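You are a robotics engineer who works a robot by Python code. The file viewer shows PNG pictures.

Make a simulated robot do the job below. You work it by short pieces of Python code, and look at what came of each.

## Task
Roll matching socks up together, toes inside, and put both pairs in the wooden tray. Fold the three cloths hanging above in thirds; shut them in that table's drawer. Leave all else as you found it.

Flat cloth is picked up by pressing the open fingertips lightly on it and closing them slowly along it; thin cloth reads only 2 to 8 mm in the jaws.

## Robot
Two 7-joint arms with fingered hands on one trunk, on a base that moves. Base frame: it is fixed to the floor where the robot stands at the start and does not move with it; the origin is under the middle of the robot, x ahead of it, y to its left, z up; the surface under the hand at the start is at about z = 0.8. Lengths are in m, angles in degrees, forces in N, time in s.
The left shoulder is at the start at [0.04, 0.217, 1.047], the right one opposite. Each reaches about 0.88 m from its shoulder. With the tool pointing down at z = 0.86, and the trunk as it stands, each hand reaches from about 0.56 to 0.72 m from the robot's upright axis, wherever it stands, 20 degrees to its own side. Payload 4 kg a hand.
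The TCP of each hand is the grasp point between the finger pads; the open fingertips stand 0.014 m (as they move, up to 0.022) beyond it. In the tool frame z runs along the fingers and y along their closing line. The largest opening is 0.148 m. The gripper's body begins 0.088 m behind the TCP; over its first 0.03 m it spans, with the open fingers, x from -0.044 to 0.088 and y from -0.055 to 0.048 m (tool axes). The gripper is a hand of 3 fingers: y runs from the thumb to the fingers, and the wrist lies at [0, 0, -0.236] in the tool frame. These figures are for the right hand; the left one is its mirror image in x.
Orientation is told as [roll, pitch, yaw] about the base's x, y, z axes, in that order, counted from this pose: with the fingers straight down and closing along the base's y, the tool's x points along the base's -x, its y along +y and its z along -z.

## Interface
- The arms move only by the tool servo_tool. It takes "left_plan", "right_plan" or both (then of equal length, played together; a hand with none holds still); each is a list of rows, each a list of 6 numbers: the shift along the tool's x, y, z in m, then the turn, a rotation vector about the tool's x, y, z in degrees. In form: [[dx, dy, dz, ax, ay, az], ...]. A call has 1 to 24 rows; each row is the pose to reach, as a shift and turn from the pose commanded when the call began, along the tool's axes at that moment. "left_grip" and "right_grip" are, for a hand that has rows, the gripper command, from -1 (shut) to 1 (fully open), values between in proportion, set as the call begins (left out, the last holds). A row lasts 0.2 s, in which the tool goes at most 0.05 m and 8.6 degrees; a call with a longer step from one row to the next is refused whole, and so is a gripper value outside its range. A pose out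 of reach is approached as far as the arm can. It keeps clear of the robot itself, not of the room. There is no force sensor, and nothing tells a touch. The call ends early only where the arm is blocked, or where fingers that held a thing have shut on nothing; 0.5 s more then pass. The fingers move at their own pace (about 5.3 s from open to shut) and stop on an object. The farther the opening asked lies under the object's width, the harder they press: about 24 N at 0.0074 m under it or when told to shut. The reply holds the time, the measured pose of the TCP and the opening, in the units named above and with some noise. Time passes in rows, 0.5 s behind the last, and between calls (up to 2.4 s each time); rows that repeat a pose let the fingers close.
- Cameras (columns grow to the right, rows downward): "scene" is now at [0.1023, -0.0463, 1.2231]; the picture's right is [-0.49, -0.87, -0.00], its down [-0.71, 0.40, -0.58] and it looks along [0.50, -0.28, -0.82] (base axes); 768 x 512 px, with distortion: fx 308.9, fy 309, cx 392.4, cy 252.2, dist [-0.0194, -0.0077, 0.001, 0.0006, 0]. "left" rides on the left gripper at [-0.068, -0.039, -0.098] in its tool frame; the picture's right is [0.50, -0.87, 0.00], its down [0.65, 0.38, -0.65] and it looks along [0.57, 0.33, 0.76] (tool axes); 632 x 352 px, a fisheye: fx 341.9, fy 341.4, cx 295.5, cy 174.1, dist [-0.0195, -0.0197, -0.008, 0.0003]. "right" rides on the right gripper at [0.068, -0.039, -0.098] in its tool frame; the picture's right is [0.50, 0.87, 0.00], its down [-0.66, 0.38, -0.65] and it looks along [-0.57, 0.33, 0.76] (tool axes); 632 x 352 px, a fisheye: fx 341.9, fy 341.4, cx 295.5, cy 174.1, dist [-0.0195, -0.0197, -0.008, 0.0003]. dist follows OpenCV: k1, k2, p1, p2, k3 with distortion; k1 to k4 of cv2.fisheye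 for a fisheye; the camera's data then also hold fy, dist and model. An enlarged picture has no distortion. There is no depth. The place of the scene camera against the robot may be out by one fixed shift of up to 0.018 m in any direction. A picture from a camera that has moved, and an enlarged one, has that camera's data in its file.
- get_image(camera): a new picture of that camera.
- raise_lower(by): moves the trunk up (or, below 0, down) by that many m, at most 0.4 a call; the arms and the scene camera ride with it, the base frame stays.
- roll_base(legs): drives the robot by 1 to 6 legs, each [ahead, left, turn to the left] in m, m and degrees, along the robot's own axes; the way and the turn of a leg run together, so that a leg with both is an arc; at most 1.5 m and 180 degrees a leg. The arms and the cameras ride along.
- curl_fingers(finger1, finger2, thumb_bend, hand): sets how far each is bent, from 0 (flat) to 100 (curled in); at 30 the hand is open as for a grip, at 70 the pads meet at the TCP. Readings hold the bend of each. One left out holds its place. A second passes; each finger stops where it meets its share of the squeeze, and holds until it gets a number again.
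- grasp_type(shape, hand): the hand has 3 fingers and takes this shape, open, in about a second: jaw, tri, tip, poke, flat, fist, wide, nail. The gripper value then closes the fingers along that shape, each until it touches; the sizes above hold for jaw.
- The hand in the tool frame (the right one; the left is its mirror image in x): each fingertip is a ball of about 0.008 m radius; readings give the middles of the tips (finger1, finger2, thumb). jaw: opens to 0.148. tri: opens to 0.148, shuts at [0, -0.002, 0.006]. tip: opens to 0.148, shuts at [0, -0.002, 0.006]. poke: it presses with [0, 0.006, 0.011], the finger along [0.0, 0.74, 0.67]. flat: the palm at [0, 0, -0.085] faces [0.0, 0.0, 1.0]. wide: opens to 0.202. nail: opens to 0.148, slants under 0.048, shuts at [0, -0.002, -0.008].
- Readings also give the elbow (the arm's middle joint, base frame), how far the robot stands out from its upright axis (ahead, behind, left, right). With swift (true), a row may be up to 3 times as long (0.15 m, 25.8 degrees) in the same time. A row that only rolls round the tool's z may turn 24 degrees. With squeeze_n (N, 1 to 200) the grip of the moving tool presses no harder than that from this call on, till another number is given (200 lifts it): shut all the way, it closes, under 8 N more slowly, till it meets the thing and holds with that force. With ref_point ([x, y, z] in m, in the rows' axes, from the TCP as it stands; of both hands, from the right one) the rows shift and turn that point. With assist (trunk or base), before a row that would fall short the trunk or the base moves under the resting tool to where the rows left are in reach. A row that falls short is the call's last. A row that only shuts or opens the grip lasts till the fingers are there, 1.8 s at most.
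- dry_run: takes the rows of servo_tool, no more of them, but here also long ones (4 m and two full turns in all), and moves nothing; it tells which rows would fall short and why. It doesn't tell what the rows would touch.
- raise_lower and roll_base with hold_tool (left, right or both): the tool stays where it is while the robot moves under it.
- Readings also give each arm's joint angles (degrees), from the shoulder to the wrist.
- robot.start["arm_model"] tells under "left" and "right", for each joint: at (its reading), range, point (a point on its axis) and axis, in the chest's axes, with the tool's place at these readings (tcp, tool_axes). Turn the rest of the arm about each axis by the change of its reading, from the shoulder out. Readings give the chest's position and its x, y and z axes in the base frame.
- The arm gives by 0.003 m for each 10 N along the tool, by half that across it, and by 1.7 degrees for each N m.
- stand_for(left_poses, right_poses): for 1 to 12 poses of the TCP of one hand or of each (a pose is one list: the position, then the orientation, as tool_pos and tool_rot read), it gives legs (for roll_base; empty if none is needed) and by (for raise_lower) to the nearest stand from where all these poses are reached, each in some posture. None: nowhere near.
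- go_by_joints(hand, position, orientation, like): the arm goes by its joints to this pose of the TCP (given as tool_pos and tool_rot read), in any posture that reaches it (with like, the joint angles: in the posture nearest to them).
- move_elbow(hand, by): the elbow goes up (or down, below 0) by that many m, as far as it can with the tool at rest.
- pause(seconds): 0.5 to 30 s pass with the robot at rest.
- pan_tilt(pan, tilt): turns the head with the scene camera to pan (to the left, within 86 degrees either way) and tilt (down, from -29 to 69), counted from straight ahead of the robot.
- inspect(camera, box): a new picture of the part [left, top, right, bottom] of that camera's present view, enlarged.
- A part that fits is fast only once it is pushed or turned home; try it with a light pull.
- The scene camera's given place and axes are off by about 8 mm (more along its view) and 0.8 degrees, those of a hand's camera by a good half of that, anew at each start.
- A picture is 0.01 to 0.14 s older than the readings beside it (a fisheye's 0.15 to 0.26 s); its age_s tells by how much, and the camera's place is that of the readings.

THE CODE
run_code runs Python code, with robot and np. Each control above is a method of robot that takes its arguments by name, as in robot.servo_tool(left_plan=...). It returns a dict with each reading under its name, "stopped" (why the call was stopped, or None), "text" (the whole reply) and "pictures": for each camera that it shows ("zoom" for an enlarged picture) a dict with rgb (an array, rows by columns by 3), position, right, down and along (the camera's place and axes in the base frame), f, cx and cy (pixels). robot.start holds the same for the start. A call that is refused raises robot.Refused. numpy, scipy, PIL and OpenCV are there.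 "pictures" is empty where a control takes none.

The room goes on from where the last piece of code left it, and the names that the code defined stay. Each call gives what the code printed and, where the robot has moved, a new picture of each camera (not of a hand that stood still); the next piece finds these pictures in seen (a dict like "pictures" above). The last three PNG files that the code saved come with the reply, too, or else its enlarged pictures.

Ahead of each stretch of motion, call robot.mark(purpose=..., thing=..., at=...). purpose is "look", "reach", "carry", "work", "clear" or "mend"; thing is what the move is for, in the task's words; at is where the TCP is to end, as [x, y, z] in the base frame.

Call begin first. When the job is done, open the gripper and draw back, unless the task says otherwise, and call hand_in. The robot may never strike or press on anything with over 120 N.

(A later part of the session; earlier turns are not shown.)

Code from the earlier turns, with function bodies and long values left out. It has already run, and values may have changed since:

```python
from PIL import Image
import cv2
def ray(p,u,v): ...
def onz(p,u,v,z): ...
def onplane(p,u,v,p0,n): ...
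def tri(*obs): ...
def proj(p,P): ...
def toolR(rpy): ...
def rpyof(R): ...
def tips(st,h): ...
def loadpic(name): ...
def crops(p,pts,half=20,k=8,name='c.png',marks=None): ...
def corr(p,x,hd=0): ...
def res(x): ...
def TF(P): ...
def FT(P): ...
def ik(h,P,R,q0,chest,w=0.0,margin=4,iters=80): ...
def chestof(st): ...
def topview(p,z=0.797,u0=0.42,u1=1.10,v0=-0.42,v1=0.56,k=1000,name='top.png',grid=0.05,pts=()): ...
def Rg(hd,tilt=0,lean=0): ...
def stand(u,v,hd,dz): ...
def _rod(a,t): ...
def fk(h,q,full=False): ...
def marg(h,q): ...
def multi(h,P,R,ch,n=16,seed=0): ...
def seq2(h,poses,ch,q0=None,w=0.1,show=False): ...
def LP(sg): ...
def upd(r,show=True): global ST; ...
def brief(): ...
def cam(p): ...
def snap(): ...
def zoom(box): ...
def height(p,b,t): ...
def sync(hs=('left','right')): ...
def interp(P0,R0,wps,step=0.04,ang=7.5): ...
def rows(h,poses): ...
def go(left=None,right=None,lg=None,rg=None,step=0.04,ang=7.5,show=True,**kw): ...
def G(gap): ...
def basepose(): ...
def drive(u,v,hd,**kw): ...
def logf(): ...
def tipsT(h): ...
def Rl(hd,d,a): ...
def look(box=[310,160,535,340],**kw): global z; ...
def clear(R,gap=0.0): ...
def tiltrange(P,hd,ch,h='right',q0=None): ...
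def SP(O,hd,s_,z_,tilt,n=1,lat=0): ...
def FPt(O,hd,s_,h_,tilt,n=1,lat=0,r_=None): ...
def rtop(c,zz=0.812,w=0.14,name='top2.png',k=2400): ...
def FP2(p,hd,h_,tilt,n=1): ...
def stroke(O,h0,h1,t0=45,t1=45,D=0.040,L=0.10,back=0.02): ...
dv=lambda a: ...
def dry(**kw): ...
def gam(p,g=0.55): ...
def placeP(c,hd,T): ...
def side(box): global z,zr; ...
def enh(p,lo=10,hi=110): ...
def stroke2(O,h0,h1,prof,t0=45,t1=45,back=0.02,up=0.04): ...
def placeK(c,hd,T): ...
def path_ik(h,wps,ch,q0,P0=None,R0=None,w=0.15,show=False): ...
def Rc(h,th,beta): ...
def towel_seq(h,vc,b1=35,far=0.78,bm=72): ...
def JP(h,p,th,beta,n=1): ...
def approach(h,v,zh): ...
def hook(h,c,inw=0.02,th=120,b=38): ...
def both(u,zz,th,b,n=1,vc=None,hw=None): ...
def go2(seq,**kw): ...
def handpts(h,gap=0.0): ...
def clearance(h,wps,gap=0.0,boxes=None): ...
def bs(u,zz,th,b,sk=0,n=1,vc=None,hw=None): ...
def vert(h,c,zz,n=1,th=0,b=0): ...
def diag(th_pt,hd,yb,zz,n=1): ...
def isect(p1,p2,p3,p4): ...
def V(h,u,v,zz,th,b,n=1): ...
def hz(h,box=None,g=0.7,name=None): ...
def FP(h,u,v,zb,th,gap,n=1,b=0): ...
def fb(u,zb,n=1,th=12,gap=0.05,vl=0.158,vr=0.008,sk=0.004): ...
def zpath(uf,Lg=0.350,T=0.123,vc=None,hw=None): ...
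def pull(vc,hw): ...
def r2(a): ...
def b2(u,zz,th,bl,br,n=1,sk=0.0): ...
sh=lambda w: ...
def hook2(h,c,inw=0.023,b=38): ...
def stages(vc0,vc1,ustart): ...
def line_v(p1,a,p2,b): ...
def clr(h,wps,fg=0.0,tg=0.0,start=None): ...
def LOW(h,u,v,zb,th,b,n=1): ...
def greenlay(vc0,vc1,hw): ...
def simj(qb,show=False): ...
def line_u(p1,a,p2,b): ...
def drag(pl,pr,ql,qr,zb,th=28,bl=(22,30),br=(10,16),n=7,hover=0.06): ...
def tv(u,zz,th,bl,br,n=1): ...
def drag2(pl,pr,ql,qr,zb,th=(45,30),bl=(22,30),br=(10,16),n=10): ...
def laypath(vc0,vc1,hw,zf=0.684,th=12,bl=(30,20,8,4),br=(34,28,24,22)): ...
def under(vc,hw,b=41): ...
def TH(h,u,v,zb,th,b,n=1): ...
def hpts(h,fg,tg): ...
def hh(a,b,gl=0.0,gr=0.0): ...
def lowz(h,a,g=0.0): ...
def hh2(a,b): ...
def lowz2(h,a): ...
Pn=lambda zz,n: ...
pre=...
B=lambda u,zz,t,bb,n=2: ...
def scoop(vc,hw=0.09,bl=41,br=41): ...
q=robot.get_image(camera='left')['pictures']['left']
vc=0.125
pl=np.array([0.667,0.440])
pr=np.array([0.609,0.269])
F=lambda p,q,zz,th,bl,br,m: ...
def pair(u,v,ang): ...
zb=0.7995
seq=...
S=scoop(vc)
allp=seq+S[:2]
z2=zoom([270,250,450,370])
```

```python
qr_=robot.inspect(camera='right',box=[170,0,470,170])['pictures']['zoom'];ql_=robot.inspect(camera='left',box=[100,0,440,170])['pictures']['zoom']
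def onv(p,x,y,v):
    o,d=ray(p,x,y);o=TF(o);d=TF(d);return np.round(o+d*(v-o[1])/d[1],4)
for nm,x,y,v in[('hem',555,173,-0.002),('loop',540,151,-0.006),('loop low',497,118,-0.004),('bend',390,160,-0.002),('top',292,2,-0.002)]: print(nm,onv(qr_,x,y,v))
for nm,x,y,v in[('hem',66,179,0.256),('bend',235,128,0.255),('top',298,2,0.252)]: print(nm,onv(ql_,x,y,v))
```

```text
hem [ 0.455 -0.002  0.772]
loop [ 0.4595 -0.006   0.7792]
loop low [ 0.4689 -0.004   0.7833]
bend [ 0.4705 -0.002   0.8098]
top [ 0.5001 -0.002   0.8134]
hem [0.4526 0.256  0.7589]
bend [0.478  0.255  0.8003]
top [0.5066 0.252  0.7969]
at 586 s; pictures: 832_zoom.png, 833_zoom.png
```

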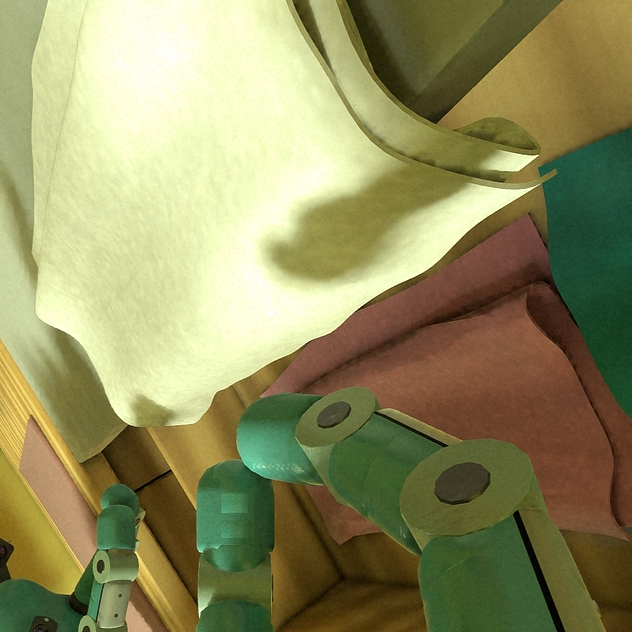

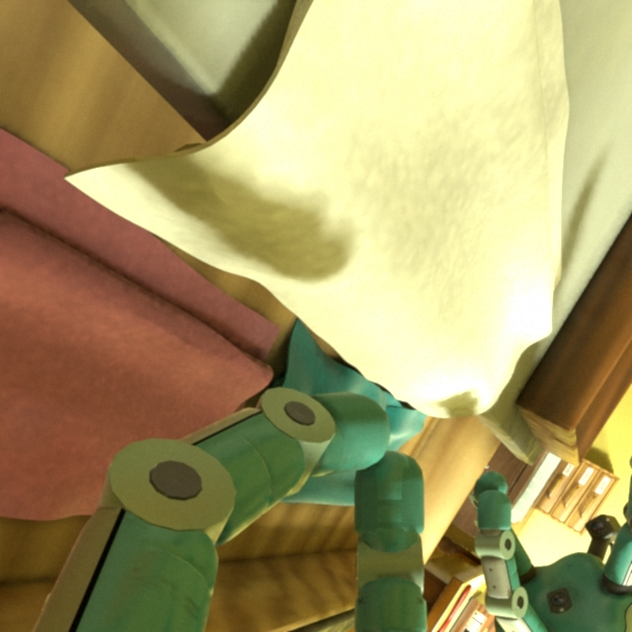

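```python
F2=lambda u,zl,zr,t,b,n:(JP('left',[u,vc+0.09,zl],t,b,n),JP('right',[u,vc-0.09,zr],t,b,n))
sq=[S[1],F2(0.428,0.745,0.748,53,42,3),F2(0.461,0.743,0.747,58,41,3),F2(0.4605,0.757,0.759,59,41,2)]
print(clr('left',[s[0] for s in sq],0,0.08),clr('right',[s[1] for s in sq],0,0.08))
robot.mark(purpose='reach',thing='white cloth',at=list(FT(S[-1][0][0])))
r=go2(sq)
hz('right',[130,0,450,220],1.0,'a.png');hz('left',[130,0,450,220],1.2,'b.png')
```

```text
{'front': 0.014, 'wallL': 0.016, 'top': -0.001, 'cloths': 0.015} {'front': 0.018, 'top': -0.0, 'tray': 0.018, 'cloths': 0.019}
['every row is in reach']
t 588.2 stopped None base [-0.062  0.088] 0.0 chest z 1.1451
  left [0.4589 0.2183 0.7628] [-65.6, 19.8, 16.1] gap 0.0756 [69.0, 69.0, 32.0] q [  25   49  -57  106 -146   16   28] el [0.11 0.56 0.92]
  right [0.4586 0.0302 0.7651] [-65.5, -19.8, 89.8] gap 0.0762 [69.0, 69.0, 30.0] q [  23   36  -52  108 -160   30   28] el [ 0.12 -0.33  0.87]
  err {'left': array([ 0.0002, -0.0006,  0.    ]), 'right': array([-0.0001, -0.0009,  0.0003])}
at 588 s; pictures: scene, right, left, a.png, b.png
```

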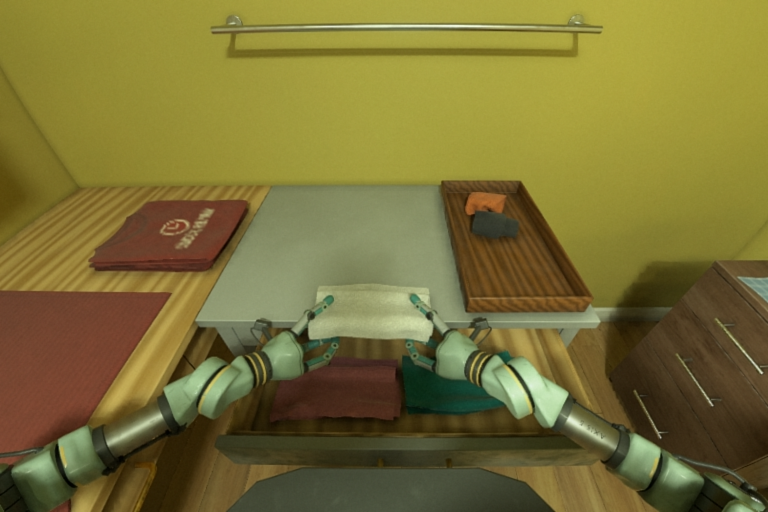

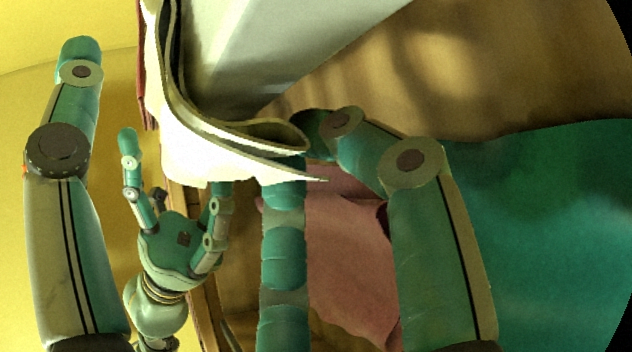

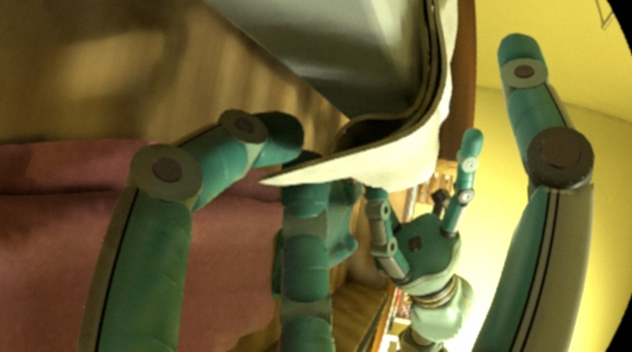

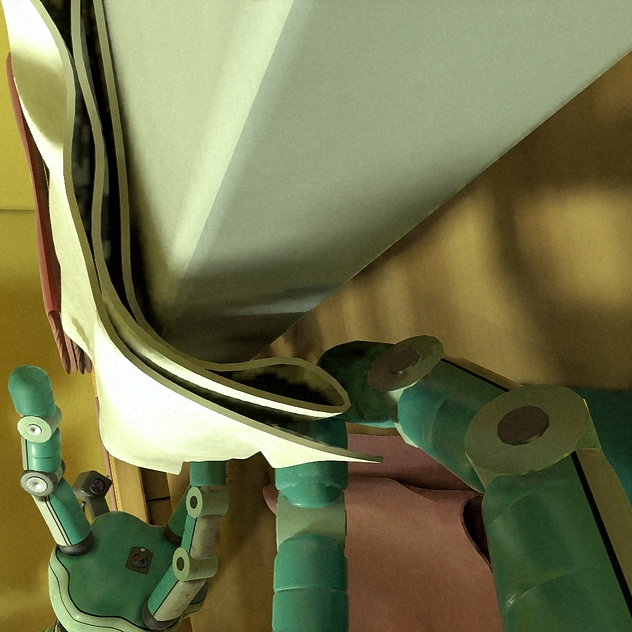

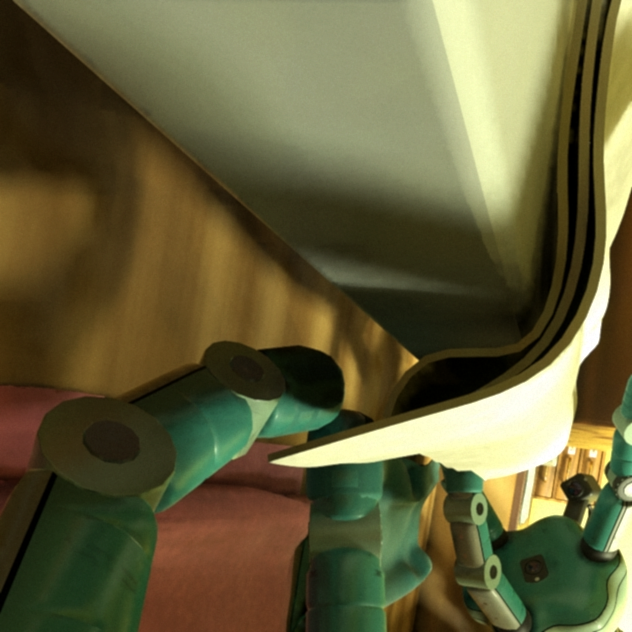

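```python
ql_=robot.inspect(camera='left',box=[250,70,450,210])['pictures']['zoom'];Image.fromarray(gam(ql_,0.5)['rgb']).resize((1100,1100)).save('a.png')
ql2=robot.inspect(camera='left',box=[130,0,450,220])['pictures']['zoom'];qr2=robot.inspect(camera='right',box=[130,0,450,220])['pictures']['zoom']
for nm,x,y,v in[('hem',272,458,0.256),('loop',392,415,0.25),('loop low',425,362,0.25),('bottom at edge',525,340,0.25),('bottom on table',560,150,0.25),('top at edge',565,345,0.255)]: print(nm,onv(ql2,x,y,v))
for nm,x,y,v in[('hem',382,460,-0.002),('loop',348,405,-0.006),('bottom at edge',165,345,-0.008),('bottom on table',120,150,-0.008)]: print(nm,onv(qr2,x,y,v))
print(np.round(tipsT('left'),4),np.round(tipsT('right'),4))
```

```text
hem [0.4512 0.256  0.7692]
loop [0.4611 0.25   0.7861]
loop low [0.4701 0.25   0.79  ]
bottom at edge [0.4747 0.25   0.8042]
bottom on table [0.503  0.25   0.8047]
top at edge [0.4732 0.255  0.8098]
hem [ 0.4513 -0.002   0.7701]
loop [ 0.4611 -0.006   0.7766]
bottom at edge [ 0.4725 -0.008   0.8035]
bottom on table [ 0.4997 -0.008   0.8051]
[[0.4652 0.2201 0.7536]
 [0.4559 0.2086 0.7583]
 [0.5071 0.2153 0.8344]] [[0.464  0.0281 0.7553]
 [0.4561 0.0407 0.7617]
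 [0.5066 0.0337 0.8365]]
at 588 s; pictures: a.png
```

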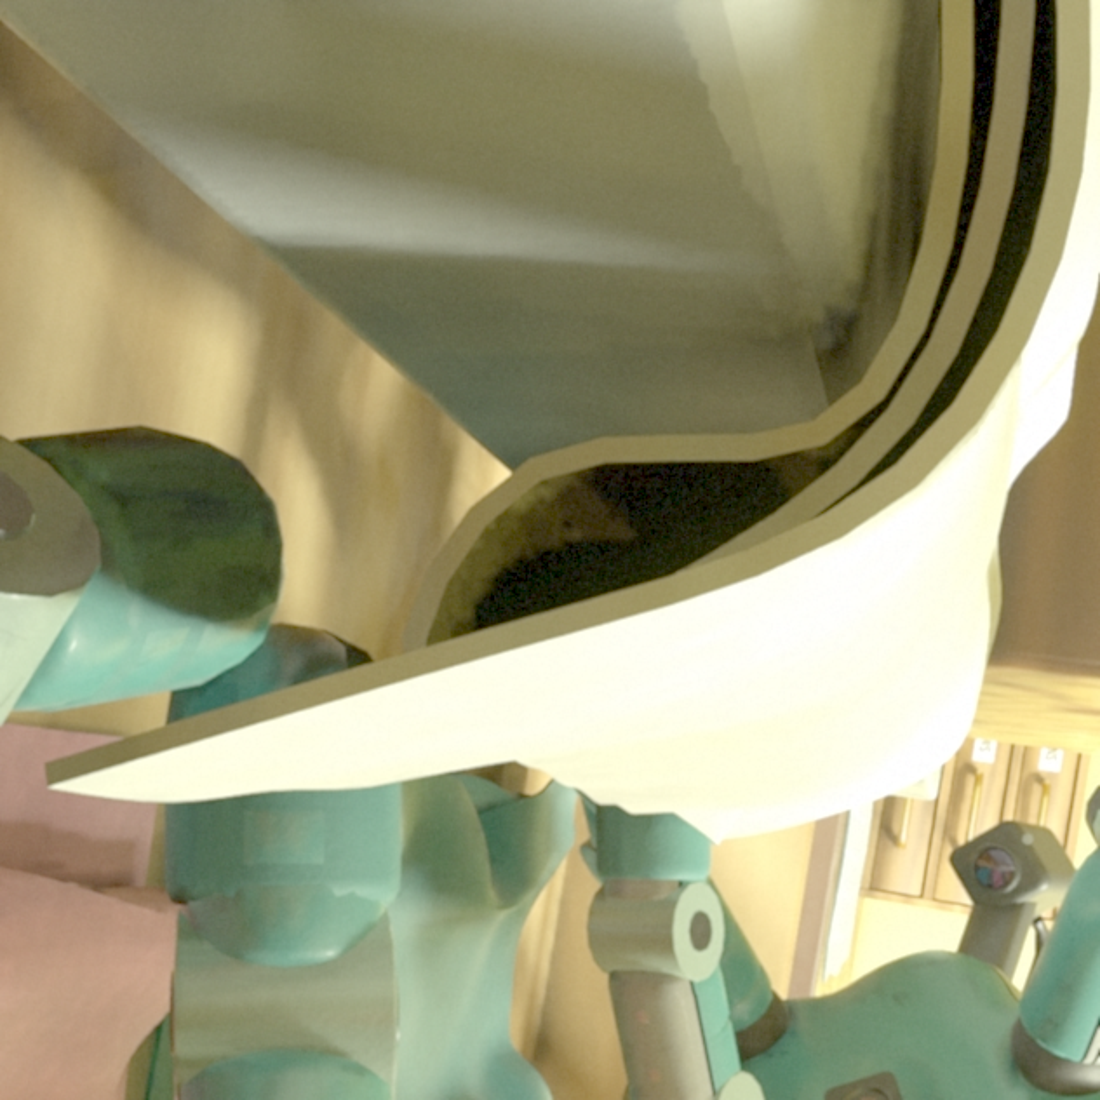

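```python
T=lambda u,zz,n:TH('left',u,0.218,zz,52,41,n)
wl=[T(0.512,0.808,2),T(0.512,0.7995,3),T(0.501,0.7995,4),T(0.501,0.7995,1),T(0.501,0.812,2),JP('left',[0.4605,vc+0.09,0.757],59,41,2)]
print(clr('left',wl,0,0.08));print([np.round(w[0],3) for w in wl])
dry(left=wl)
```

```text
{'front': 0.021, 'wallL': 0.011, 'top': -0.003, 'cloths': 0.01}
[array([0.456, 0.221, 0.751]), array([0.456, 0.221, 0.742]), array([0.445, 0.221, 0.742]), array([0.445, 0.221, 0.742]), array([0.445, 0.221, 0.755]), array([0.459, 0.219, 0.763])]
['every row is in reach']
at 588 s; pictures: scene
```

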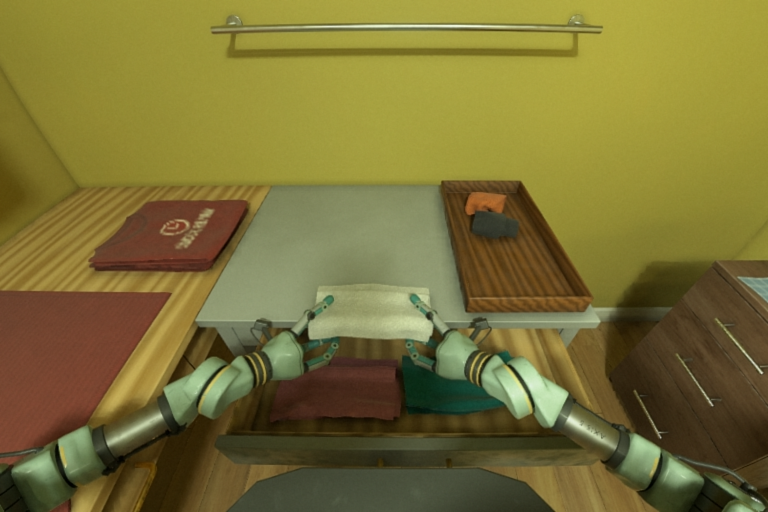

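```python
T=lambda u,zz,n:TH('left',u,0.218,zz,49,41,n)
wl=[T(0.519,0.809,2),T(0.519,0.7997,3),T(0.509,0.7997,4),T(0.509,0.7997,1),JP('left',[0.4565,vc+0.09,0.745],55,41,2),JP('left',[0.461,vc+0.09,0.747],58,41,1),JP('left',[0.4605,vc+0.09,0.757],59,41,2)]
print(clr('left',wl,0,0.08));print([np.round(w[0],3) for w in wl])
robot.mark(purpose='work',thing='white cloth',at=list(FT(wl[2][0])))
r=go(left=wl)
ql2=hz('left',[130,0,450,220],0.8,'a.png')
```

```text
{'front': 0.018, 'wallL': 0.014, 'top': -0.009, 'cloths': 0.014}
[array([0.46 , 0.221, 0.755]), array([0.46 , 0.221, 0.745]), array([0.45 , 0.221, 0.745]), array([0.45 , 0.221, 0.745]), array([0.455, 0.219, 0.751]), array([0.459, 0.219, 0.753]), array([0.459, 0.219, 0.763])]
t 591.6 stopped None base [-0.062  0.088] 0.0 chest z 1.1451
  left [0.4594 0.2182 0.7629] [-65.6, 20.0, 16.3] gap 0.0758 [69.0, 69.0, 32.0] q [  25   49  -56  106 -145   16   27] el [0.1  0.56 0.92]
  right [0.4584 0.0299 0.7652] [-65.5, -19.8, 89.8] gap 0.0762 [69.0, 69.0, 30.0] q [  23   36  -52  108 -160   30   28] el [ 0.12 -0.33  0.87]
  err {'left': array([ 0.0007, -0.0007,  0.0001])}
at 592 s; pictures: scene, a.png
```

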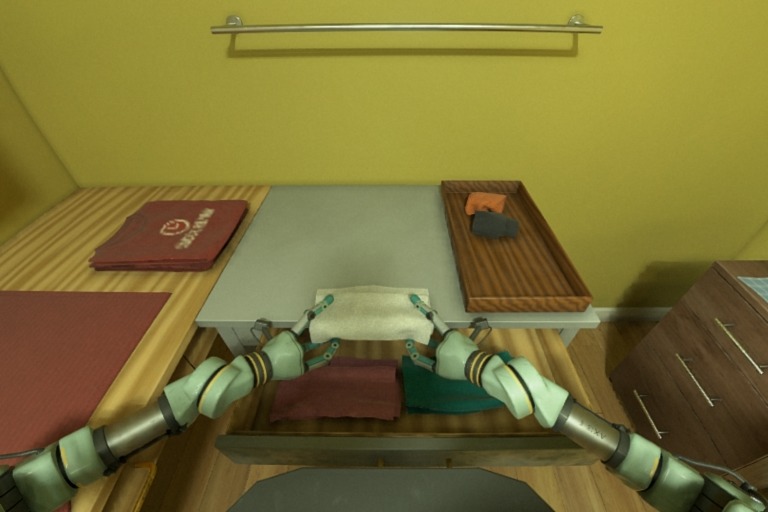

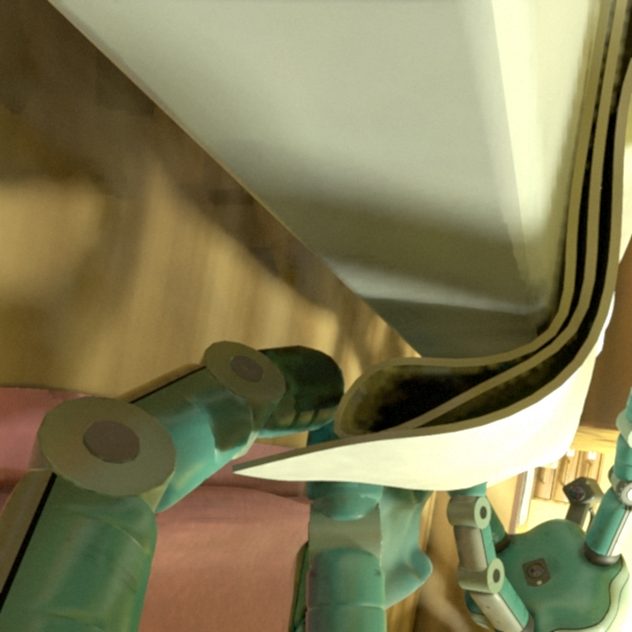

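```python
robot.mark(purpose='reach',thing='white cloth',at=list(FT(S[-1][0][0])))
r=go2([F2(0.460,0.793,0.793,60,41,4)])
hz('right',[130,0,450,220],1.0,'a.png');hz('left',[130,0,450,220],1.0,'b.png')
```

```text
['every row is in reach']
t 593.1 stopped None base [-0.062  0.088] 0.0 chest z 1.1454
  left [0.4584 0.2186 0.7989] [-66.4, 19.4, 16.1] gap 0.0758 [69.0, 69.0, 32.0] q [  25   50  -52  112 -147   22   28] el [0.1  0.57 0.93]
  right [0.4582 0.0301 0.7989] [-66.2, -19.2, 90.0] gap 0.0764 [69.0, 69.0, 30.0] q [  21   35  -45  113 -158   38   20] el [ 0.11 -0.33  0.86]
  err {'left': array([ 0.0004, -0.0003,  0.0002]), 'right': array([ 0.0001, -0.001 ,  0.0002])}
at 593 s; pictures: scene, right, left, a.png, b.png
```

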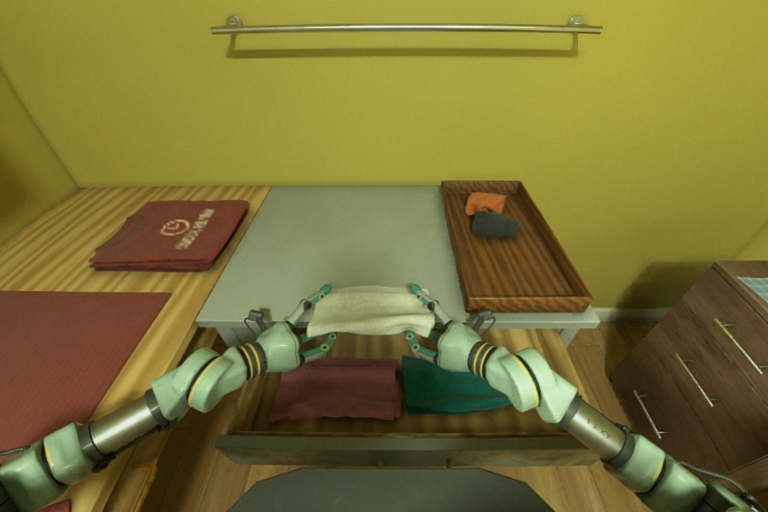

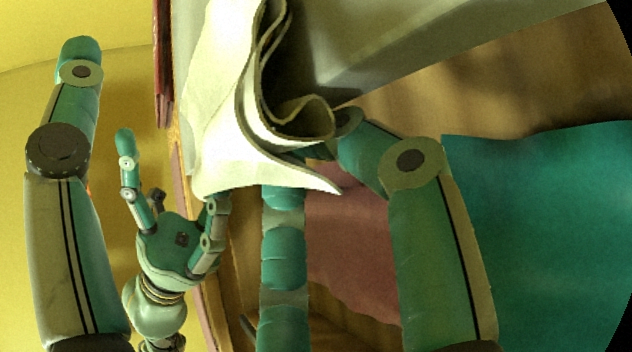

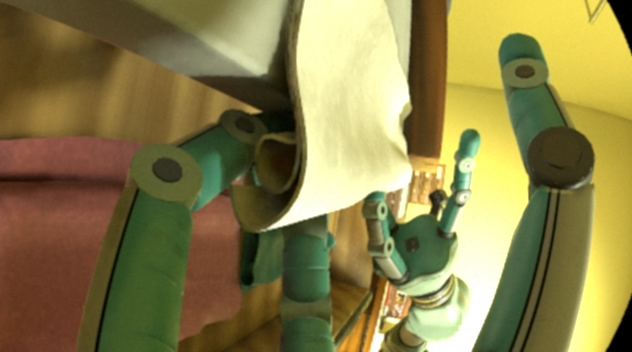

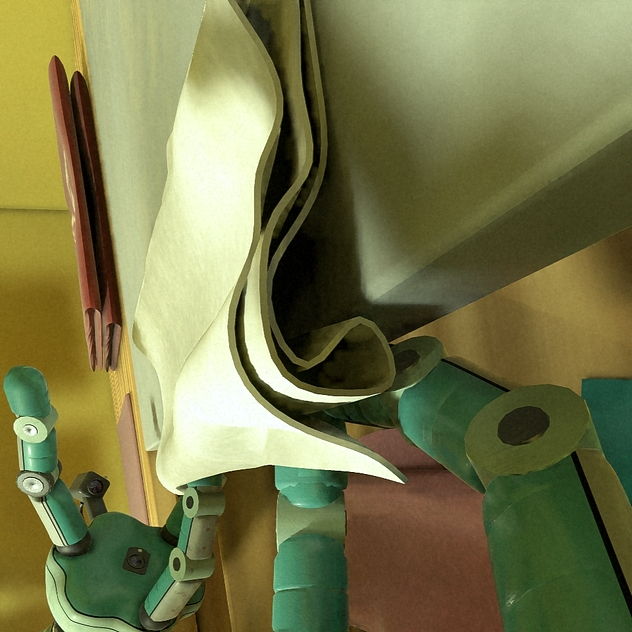

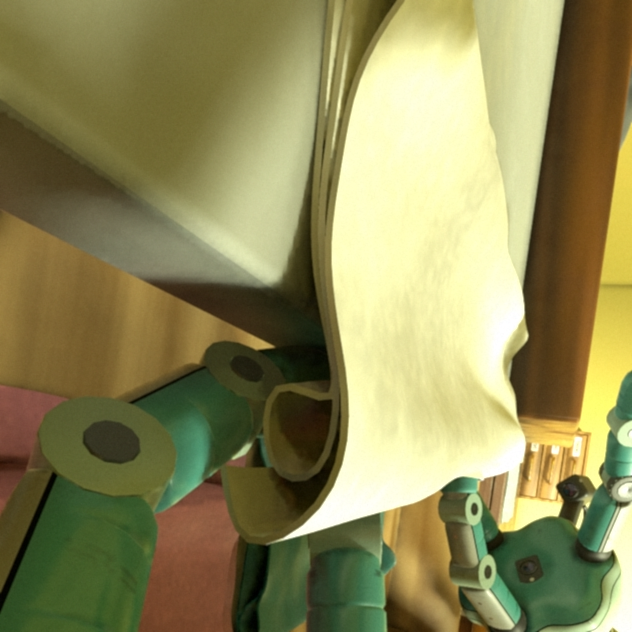

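```python
q=robot.inspect(camera='right',box=[220,60,380,220])['pictures']['zoom'];im=gam(q,0.6)['rgb'].copy()
for P in tipsT('right')[:2]:
    x=proj(q,FT(np.array([P],float)))[0];cv2.circle(im,(int(x[0]),int(x[1])),4,(255,0,0),-1)
Image.fromarray(im).resize((950,950)).save('a.png')
z2=zoom([385,290,455,370]);Image.fromarray(gam(z2,0.8)['rgb']).save('b.png')
z3=zoom([285,290,355,370]);Image.fromarray(gam(z3,0.8)['rgb']).save('c.png')
qr2=robot.inspect(camera='right',box=[130,0,450,220])['pictures']['zoom']
for nm,x,y,v in[('hem',404,483,-0.002),('loop tip',392,385,-0.006),('loop low',360,318,-0.006),('neck',303,365,-0.006),('arch',272,290,-0.006),('on table',322,150,-0.008)]: print(nm,onv(qr2,x,y,v))
print(np.round(tipsT('right'),4))
```

```text
hem [ 0.4463 -0.002   0.8003]
loop tip [ 0.463 -0.006  0.802]
loop low [ 0.4744 -0.006   0.806 ]
neck [ 0.4676 -0.006   0.8171]
arch [ 0.4795 -0.006   0.8202]
on table [ 0.5009 -0.008   0.8091]
[[0.4637 0.028  0.7892]
 [0.4557 0.0406 0.7955]
 [0.505  0.0337 0.871 ]]
at 593 s; pictures: a.png, b.png, c.png
```

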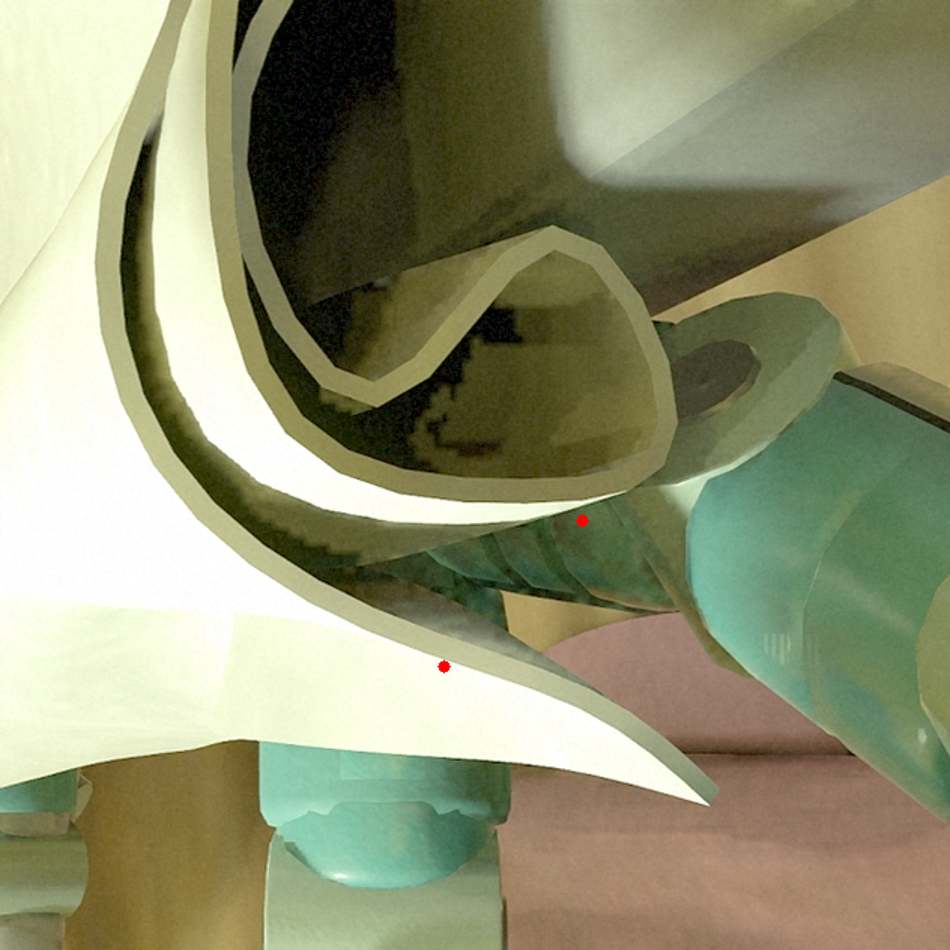

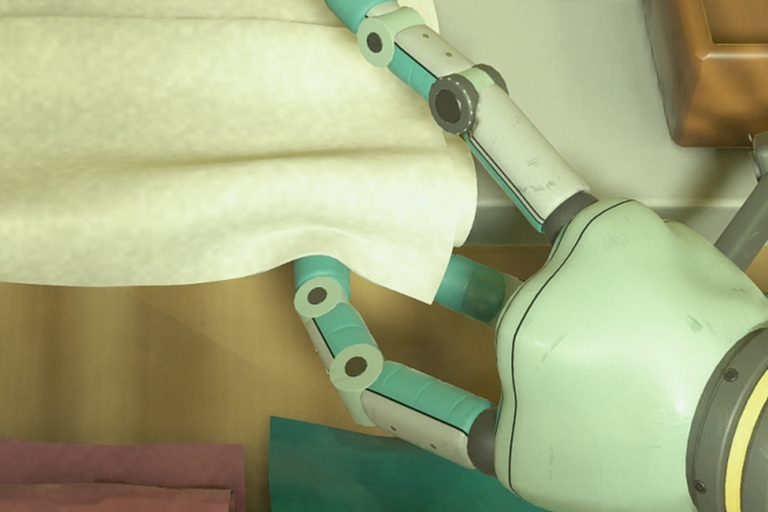

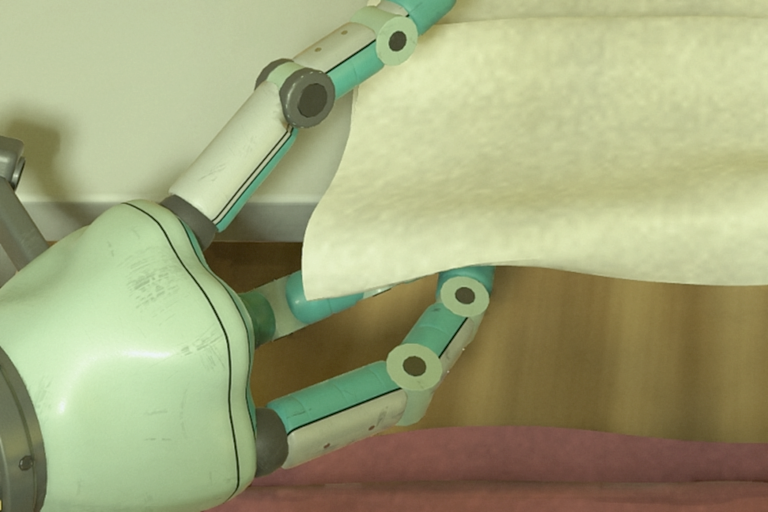

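```python
robot.mark(purpose='mend',thing='white cloth',at=list(FT([0.446,vc-0.09,0.795])))
r=go(right=[JP('right',[0.446,vc-0.09,0.795],60,41,3)])
q=robot.inspect(camera='right',box=[200,30,400,230])['pictures']['zoom'];im=gam(q,0.6)['rgb'].copy()
Image.fromarray(im).resize((950,950)).save('a.png')
z2=zoom([385,290,455,370]);Image.fromarray(gam(z2,0.8)['rgb']).save('b.png')
```

```text
t 594.1 stopped None base [-0.062  0.088] 0.0 chest z 1.1454
  left [0.4582 0.2187 0.7988] [-66.4, 19.4, 16.0] gap 0.0758 [69.0, 69.0, 32.0] q [  25   51  -52  112 -147   22   28] el [0.1  0.57 0.93]
  right [0.4444 0.0297 0.8008] [-66.2, -19.2, 90.0] gap 0.0764 [69.0, 69.0, 30.0] q [  17   34  -42  116 -159   41   17] el [ 0.09 -0.32  0.85]
  err {'right': array([ 0.0003, -0.0013,  0.0001])}
at 594 s; pictures: scene, right, a.png, b.png
```

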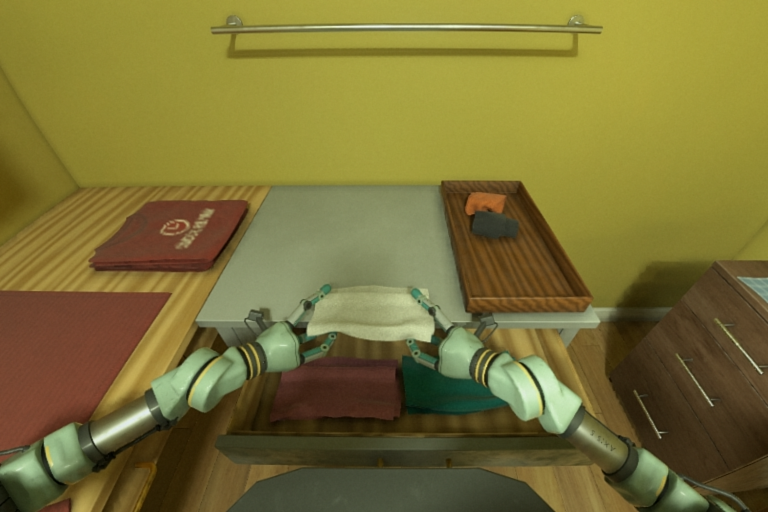

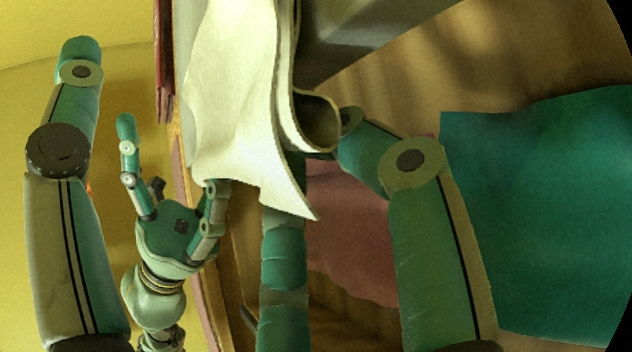

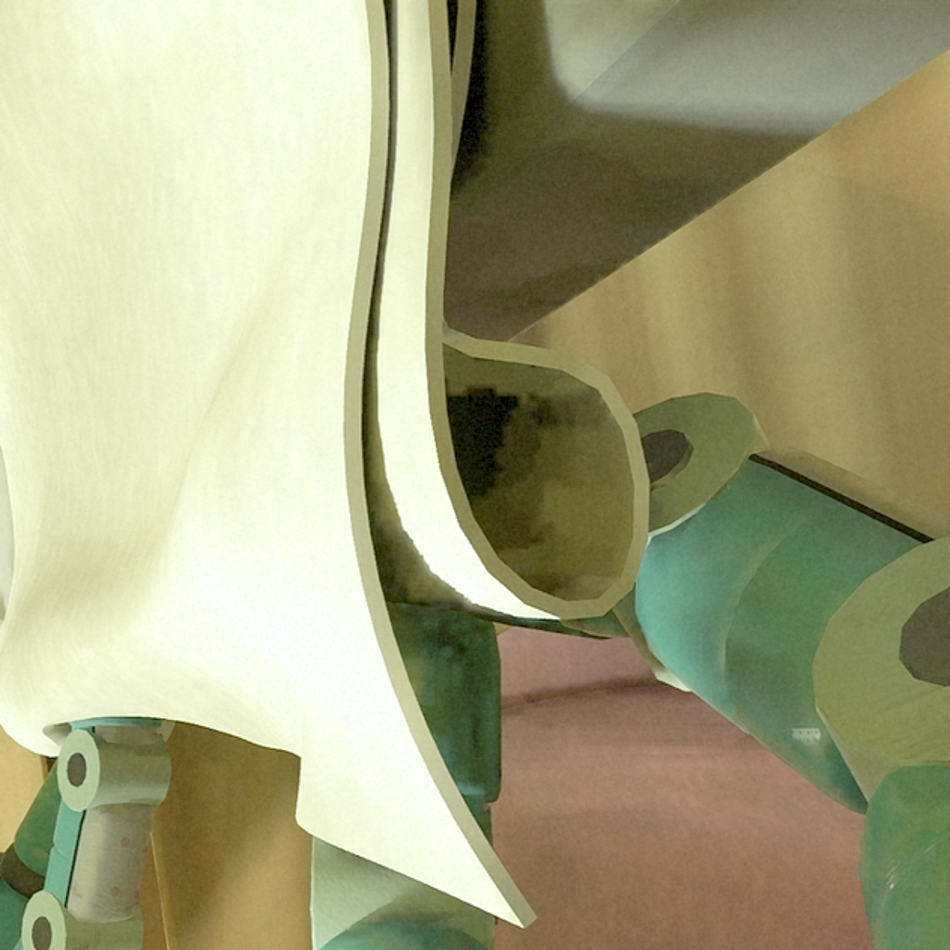

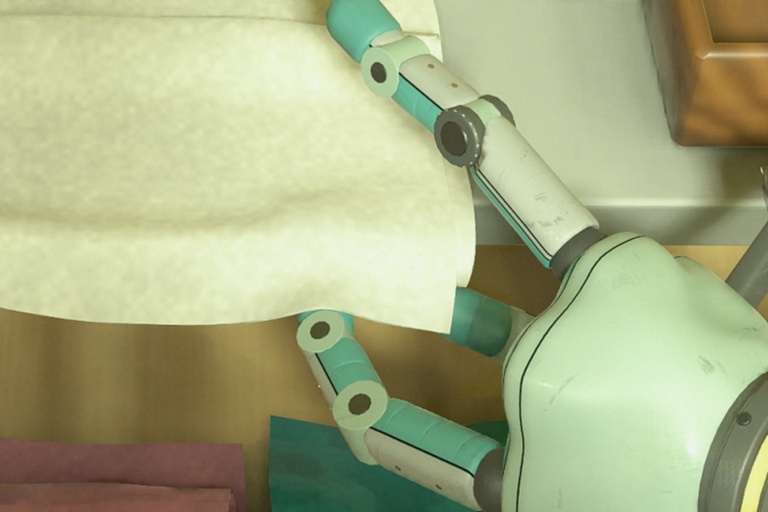

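```python
k=q['rgb'].shape[0]/950
for nm,x,y,v in[('hem',530,922,-0.002),('loop end',580,612,-0.006),('loop low',645,480,-0.006),('neck',445,335,-0.006),('mid',440,430,-0.006)]: print(nm,onv(q,x*k,y*k,v))
print(np.round(tipsT('right'),4),np.round(tipsT('left'),4))
topview(z2,z=0.808,u0=0.41,u1=0.52,v0=-0.04,v1=0.09,k=6500,name='a.png',grid=0.01,pts=[tipsT('right')[0],tipsT('right')[1]])
z3=zoom([285,290,355,370]);topview(z3,z=0.808,u0=0.41,u1=0.52,v0=0.16,v1=0.29,k=6500,name='b.png',grid=0.01,pts=[tipsT('left')[0],tipsT('left')[1]])
```

```text
hem [ 0.4252 -0.002   0.8119]
loop end [ 0.4439 -0.006   0.8072]
loop low [ 0.4516 -0.006   0.8012]
neck [ 0.4614 -0.006   0.8134]
mid [ 0.4558 -0.006   0.8147]
[[0.45   0.0277 0.7911]
 [0.4419 0.0402 0.7974]
 [0.4913 0.0333 0.8729]] [[0.4647 0.2205 0.7897]
 [0.4554 0.2089 0.7942]
 [0.5043 0.2163 0.8712]]
at 594 s; pictures: a.png, b.png
```

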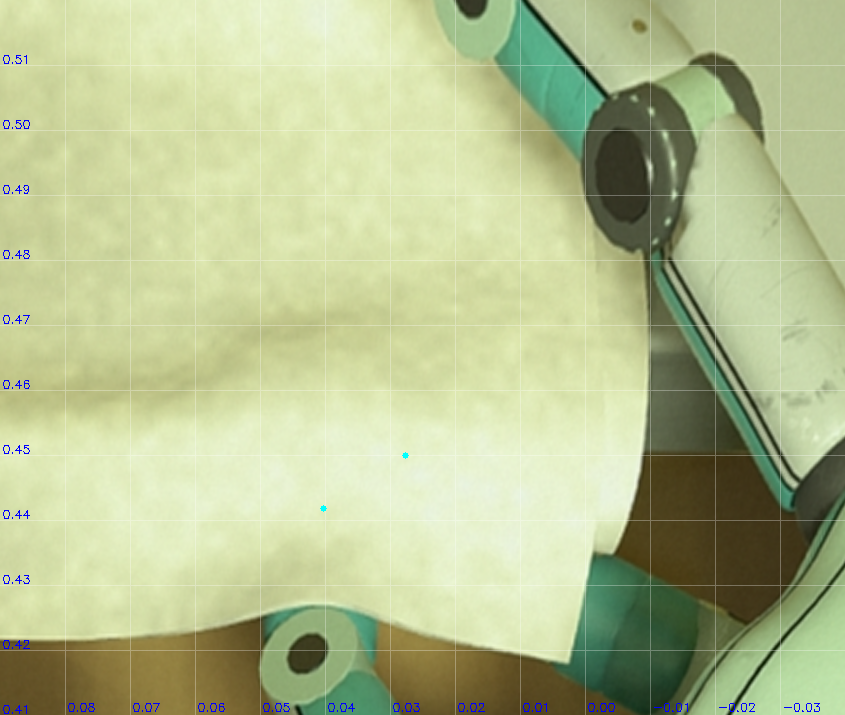

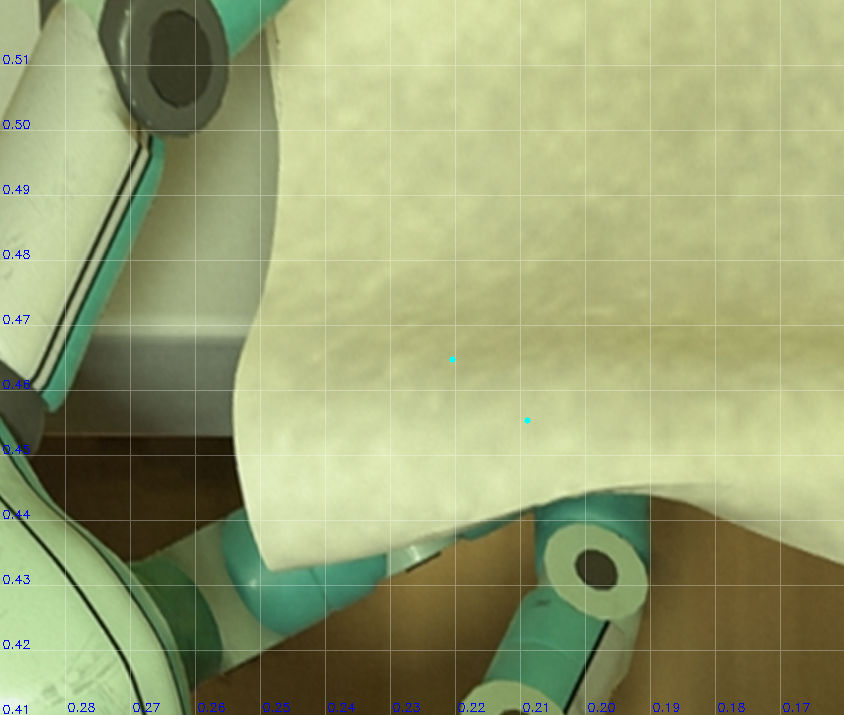

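```python
z2=zoom([290,265,450,372]);topview(z2,z=0.802,u0=0.40,u1=0.60,v0=-0.04,v1=0.29,k=3600,name='a.png',grid=0.02)
zd=zoom([255,325,545,440]);topview(gam(zd,0.7),z=0.69,u0=0.29,u1=0.49,v0=-0.23,v1=0.35,k=2200,name='b.png',grid=0.02)
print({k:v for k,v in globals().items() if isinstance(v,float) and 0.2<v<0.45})
```

```text
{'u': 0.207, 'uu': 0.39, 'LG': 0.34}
at 594 s; pictures: a.png, b.png
```

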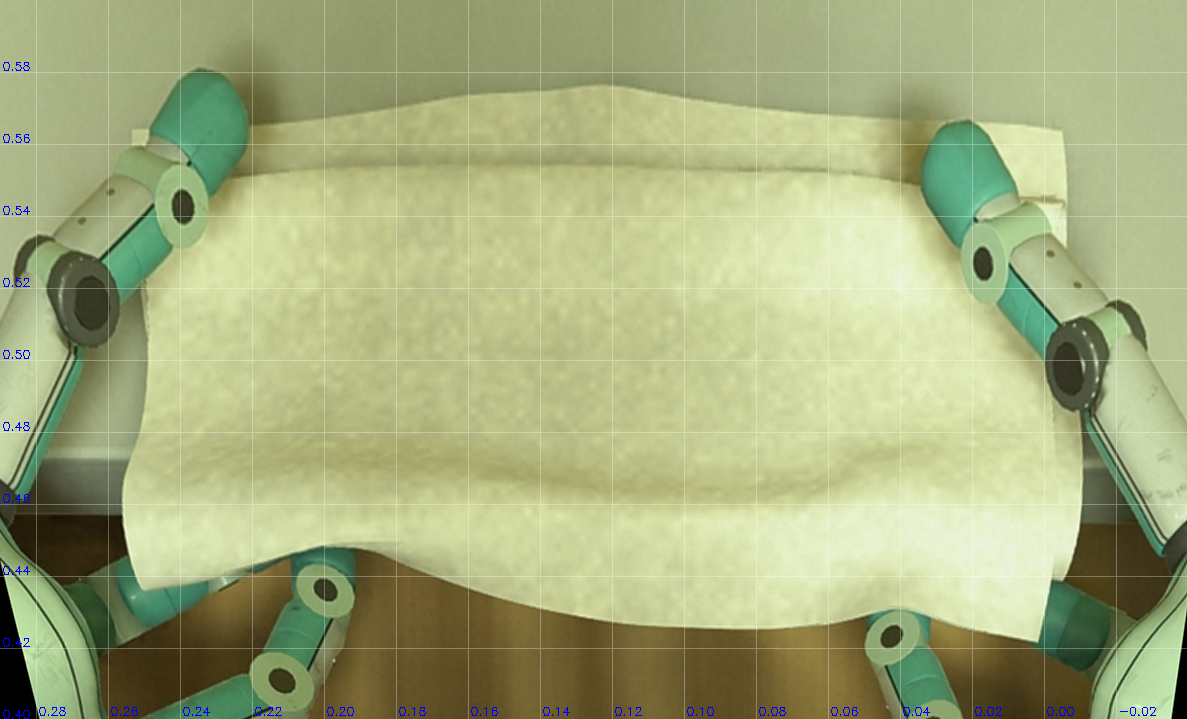

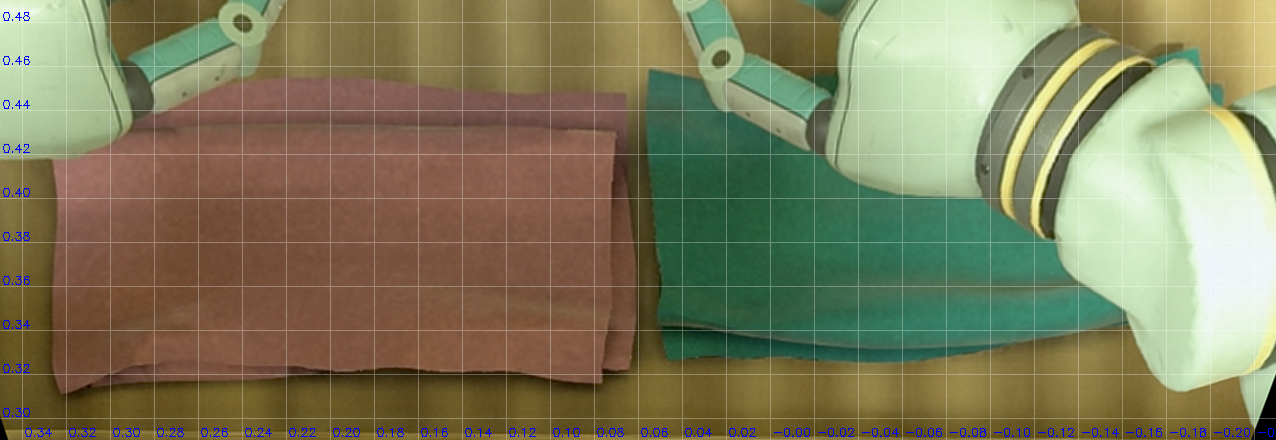

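```python
robot.mark(purpose='reach',thing='white cloth',at=list(FT([0.451,vc-0.09,0.795])))
r=go(right=[JP('right',[0.451,vc-0.09,0.7945],60,41,2)],show=False)
for h in('left','right'): upd(robot.curl_fingers(finger1=70,finger2=70,thumb_bend=74,hand=h),False)
brief()
hz('right',[170,0,450,240],0.8,'a.png');hz('left',[150,0,430,240],0.9,'b.png')
```

```text
t 598.0 stopped None base [-0.062  0.088] 0.0 chest z 1.1455
  left [0.4581 0.2186 0.7993] [-66.5, 19.4, 16.0] gap 0.004 [68.0, 68.0, 69.0] q [  25   51  -52  112 -147   22   28] el [0.1  0.57 0.93]
  right [0.4488 0.0303 0.8004] [-66.3, -19.2, 90.0] gap 0.0029 [69.0, 69.0, 69.0] q [  18   34  -42  115 -158   41   16] el [ 0.1  -0.32  0.86]
at 598 s; pictures: scene, right, left, a.png, b.png
```

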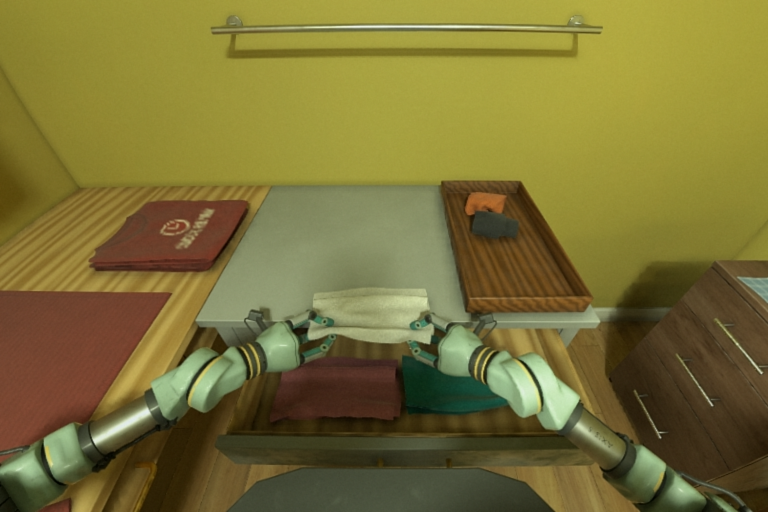

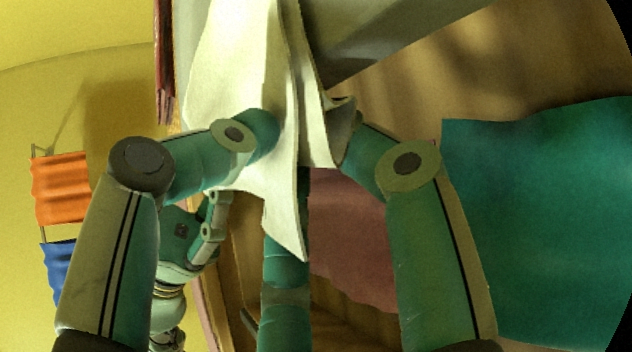

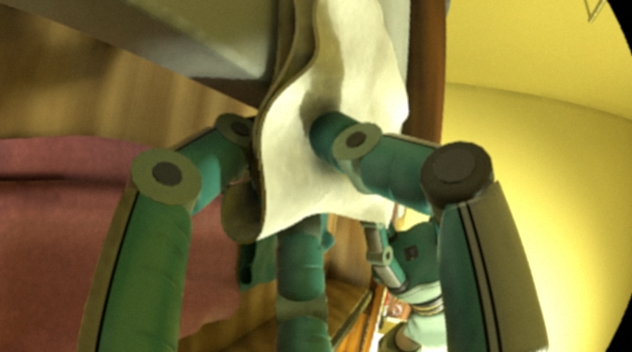

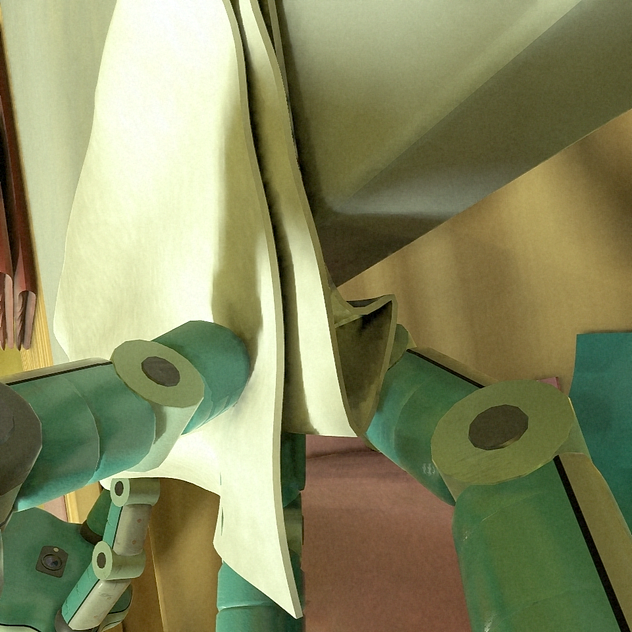

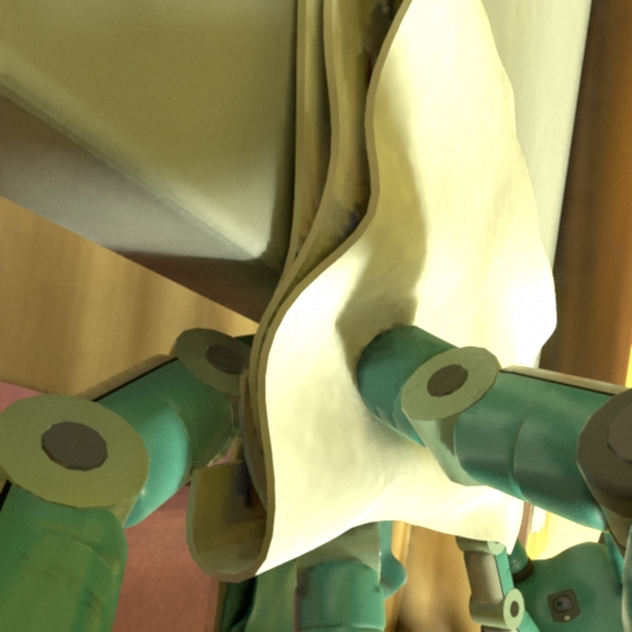

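```python
def W2(u,zz,th,bl,br,n=1,v=None,sk=0.002):
    v=vc if v is None else v
    return JP('left',[u+sk,v+0.09,zz],th,bl,n),JP('right',[u-sk,v-0.09,zz],th,br,n)
sq=[W2(0.459,0.82,56,41,41,2,sk=0.004),W2(0.463,0.85,50,40,40,2),W2(0.464,0.905,36,38,38,3)]
print(clr('left',[s[0] for s in sq]),clr('right',[s[1] for s in sq]))
robot.mark(purpose='carry',thing='white cloth',at=list(FT([0.366,0.286,0.725])))
r=go2(sq)
z2=zoom([280,235,460,355]);Image.fromarray(z2['rgb']).save('a.png')
```

```text
{'top': 0.003} {'top': 0.012, 'tray': 0.028}
['every row is in reach']
t 600.1 stopped None base [-0.062  0.088] 0.0 chest z 1.1454
  left [0.4663 0.2184 0.9112] [-43.0, 29.8, 27.9] gap 0.0036 [68.0, 68.0, 69.0] q [  52   53  -55  119 -128   61   28] el [0.18 0.58 1.01]
  right [0.4626 0.0305 0.9116] [-42.6, -29.8, 77.6] gap 0.0027 [68.0, 69.0, 69.0] q [  45   35  -44  120 -149   83   26] el [ 0.21 -0.32  0.94]
  err {'left': array([-0.0002, -0.0003,  0.    ]), 'right': array([ 0.0001, -0.0008,  0.0004])}
at 600 s; pictures: scene, right, left, a.png
```

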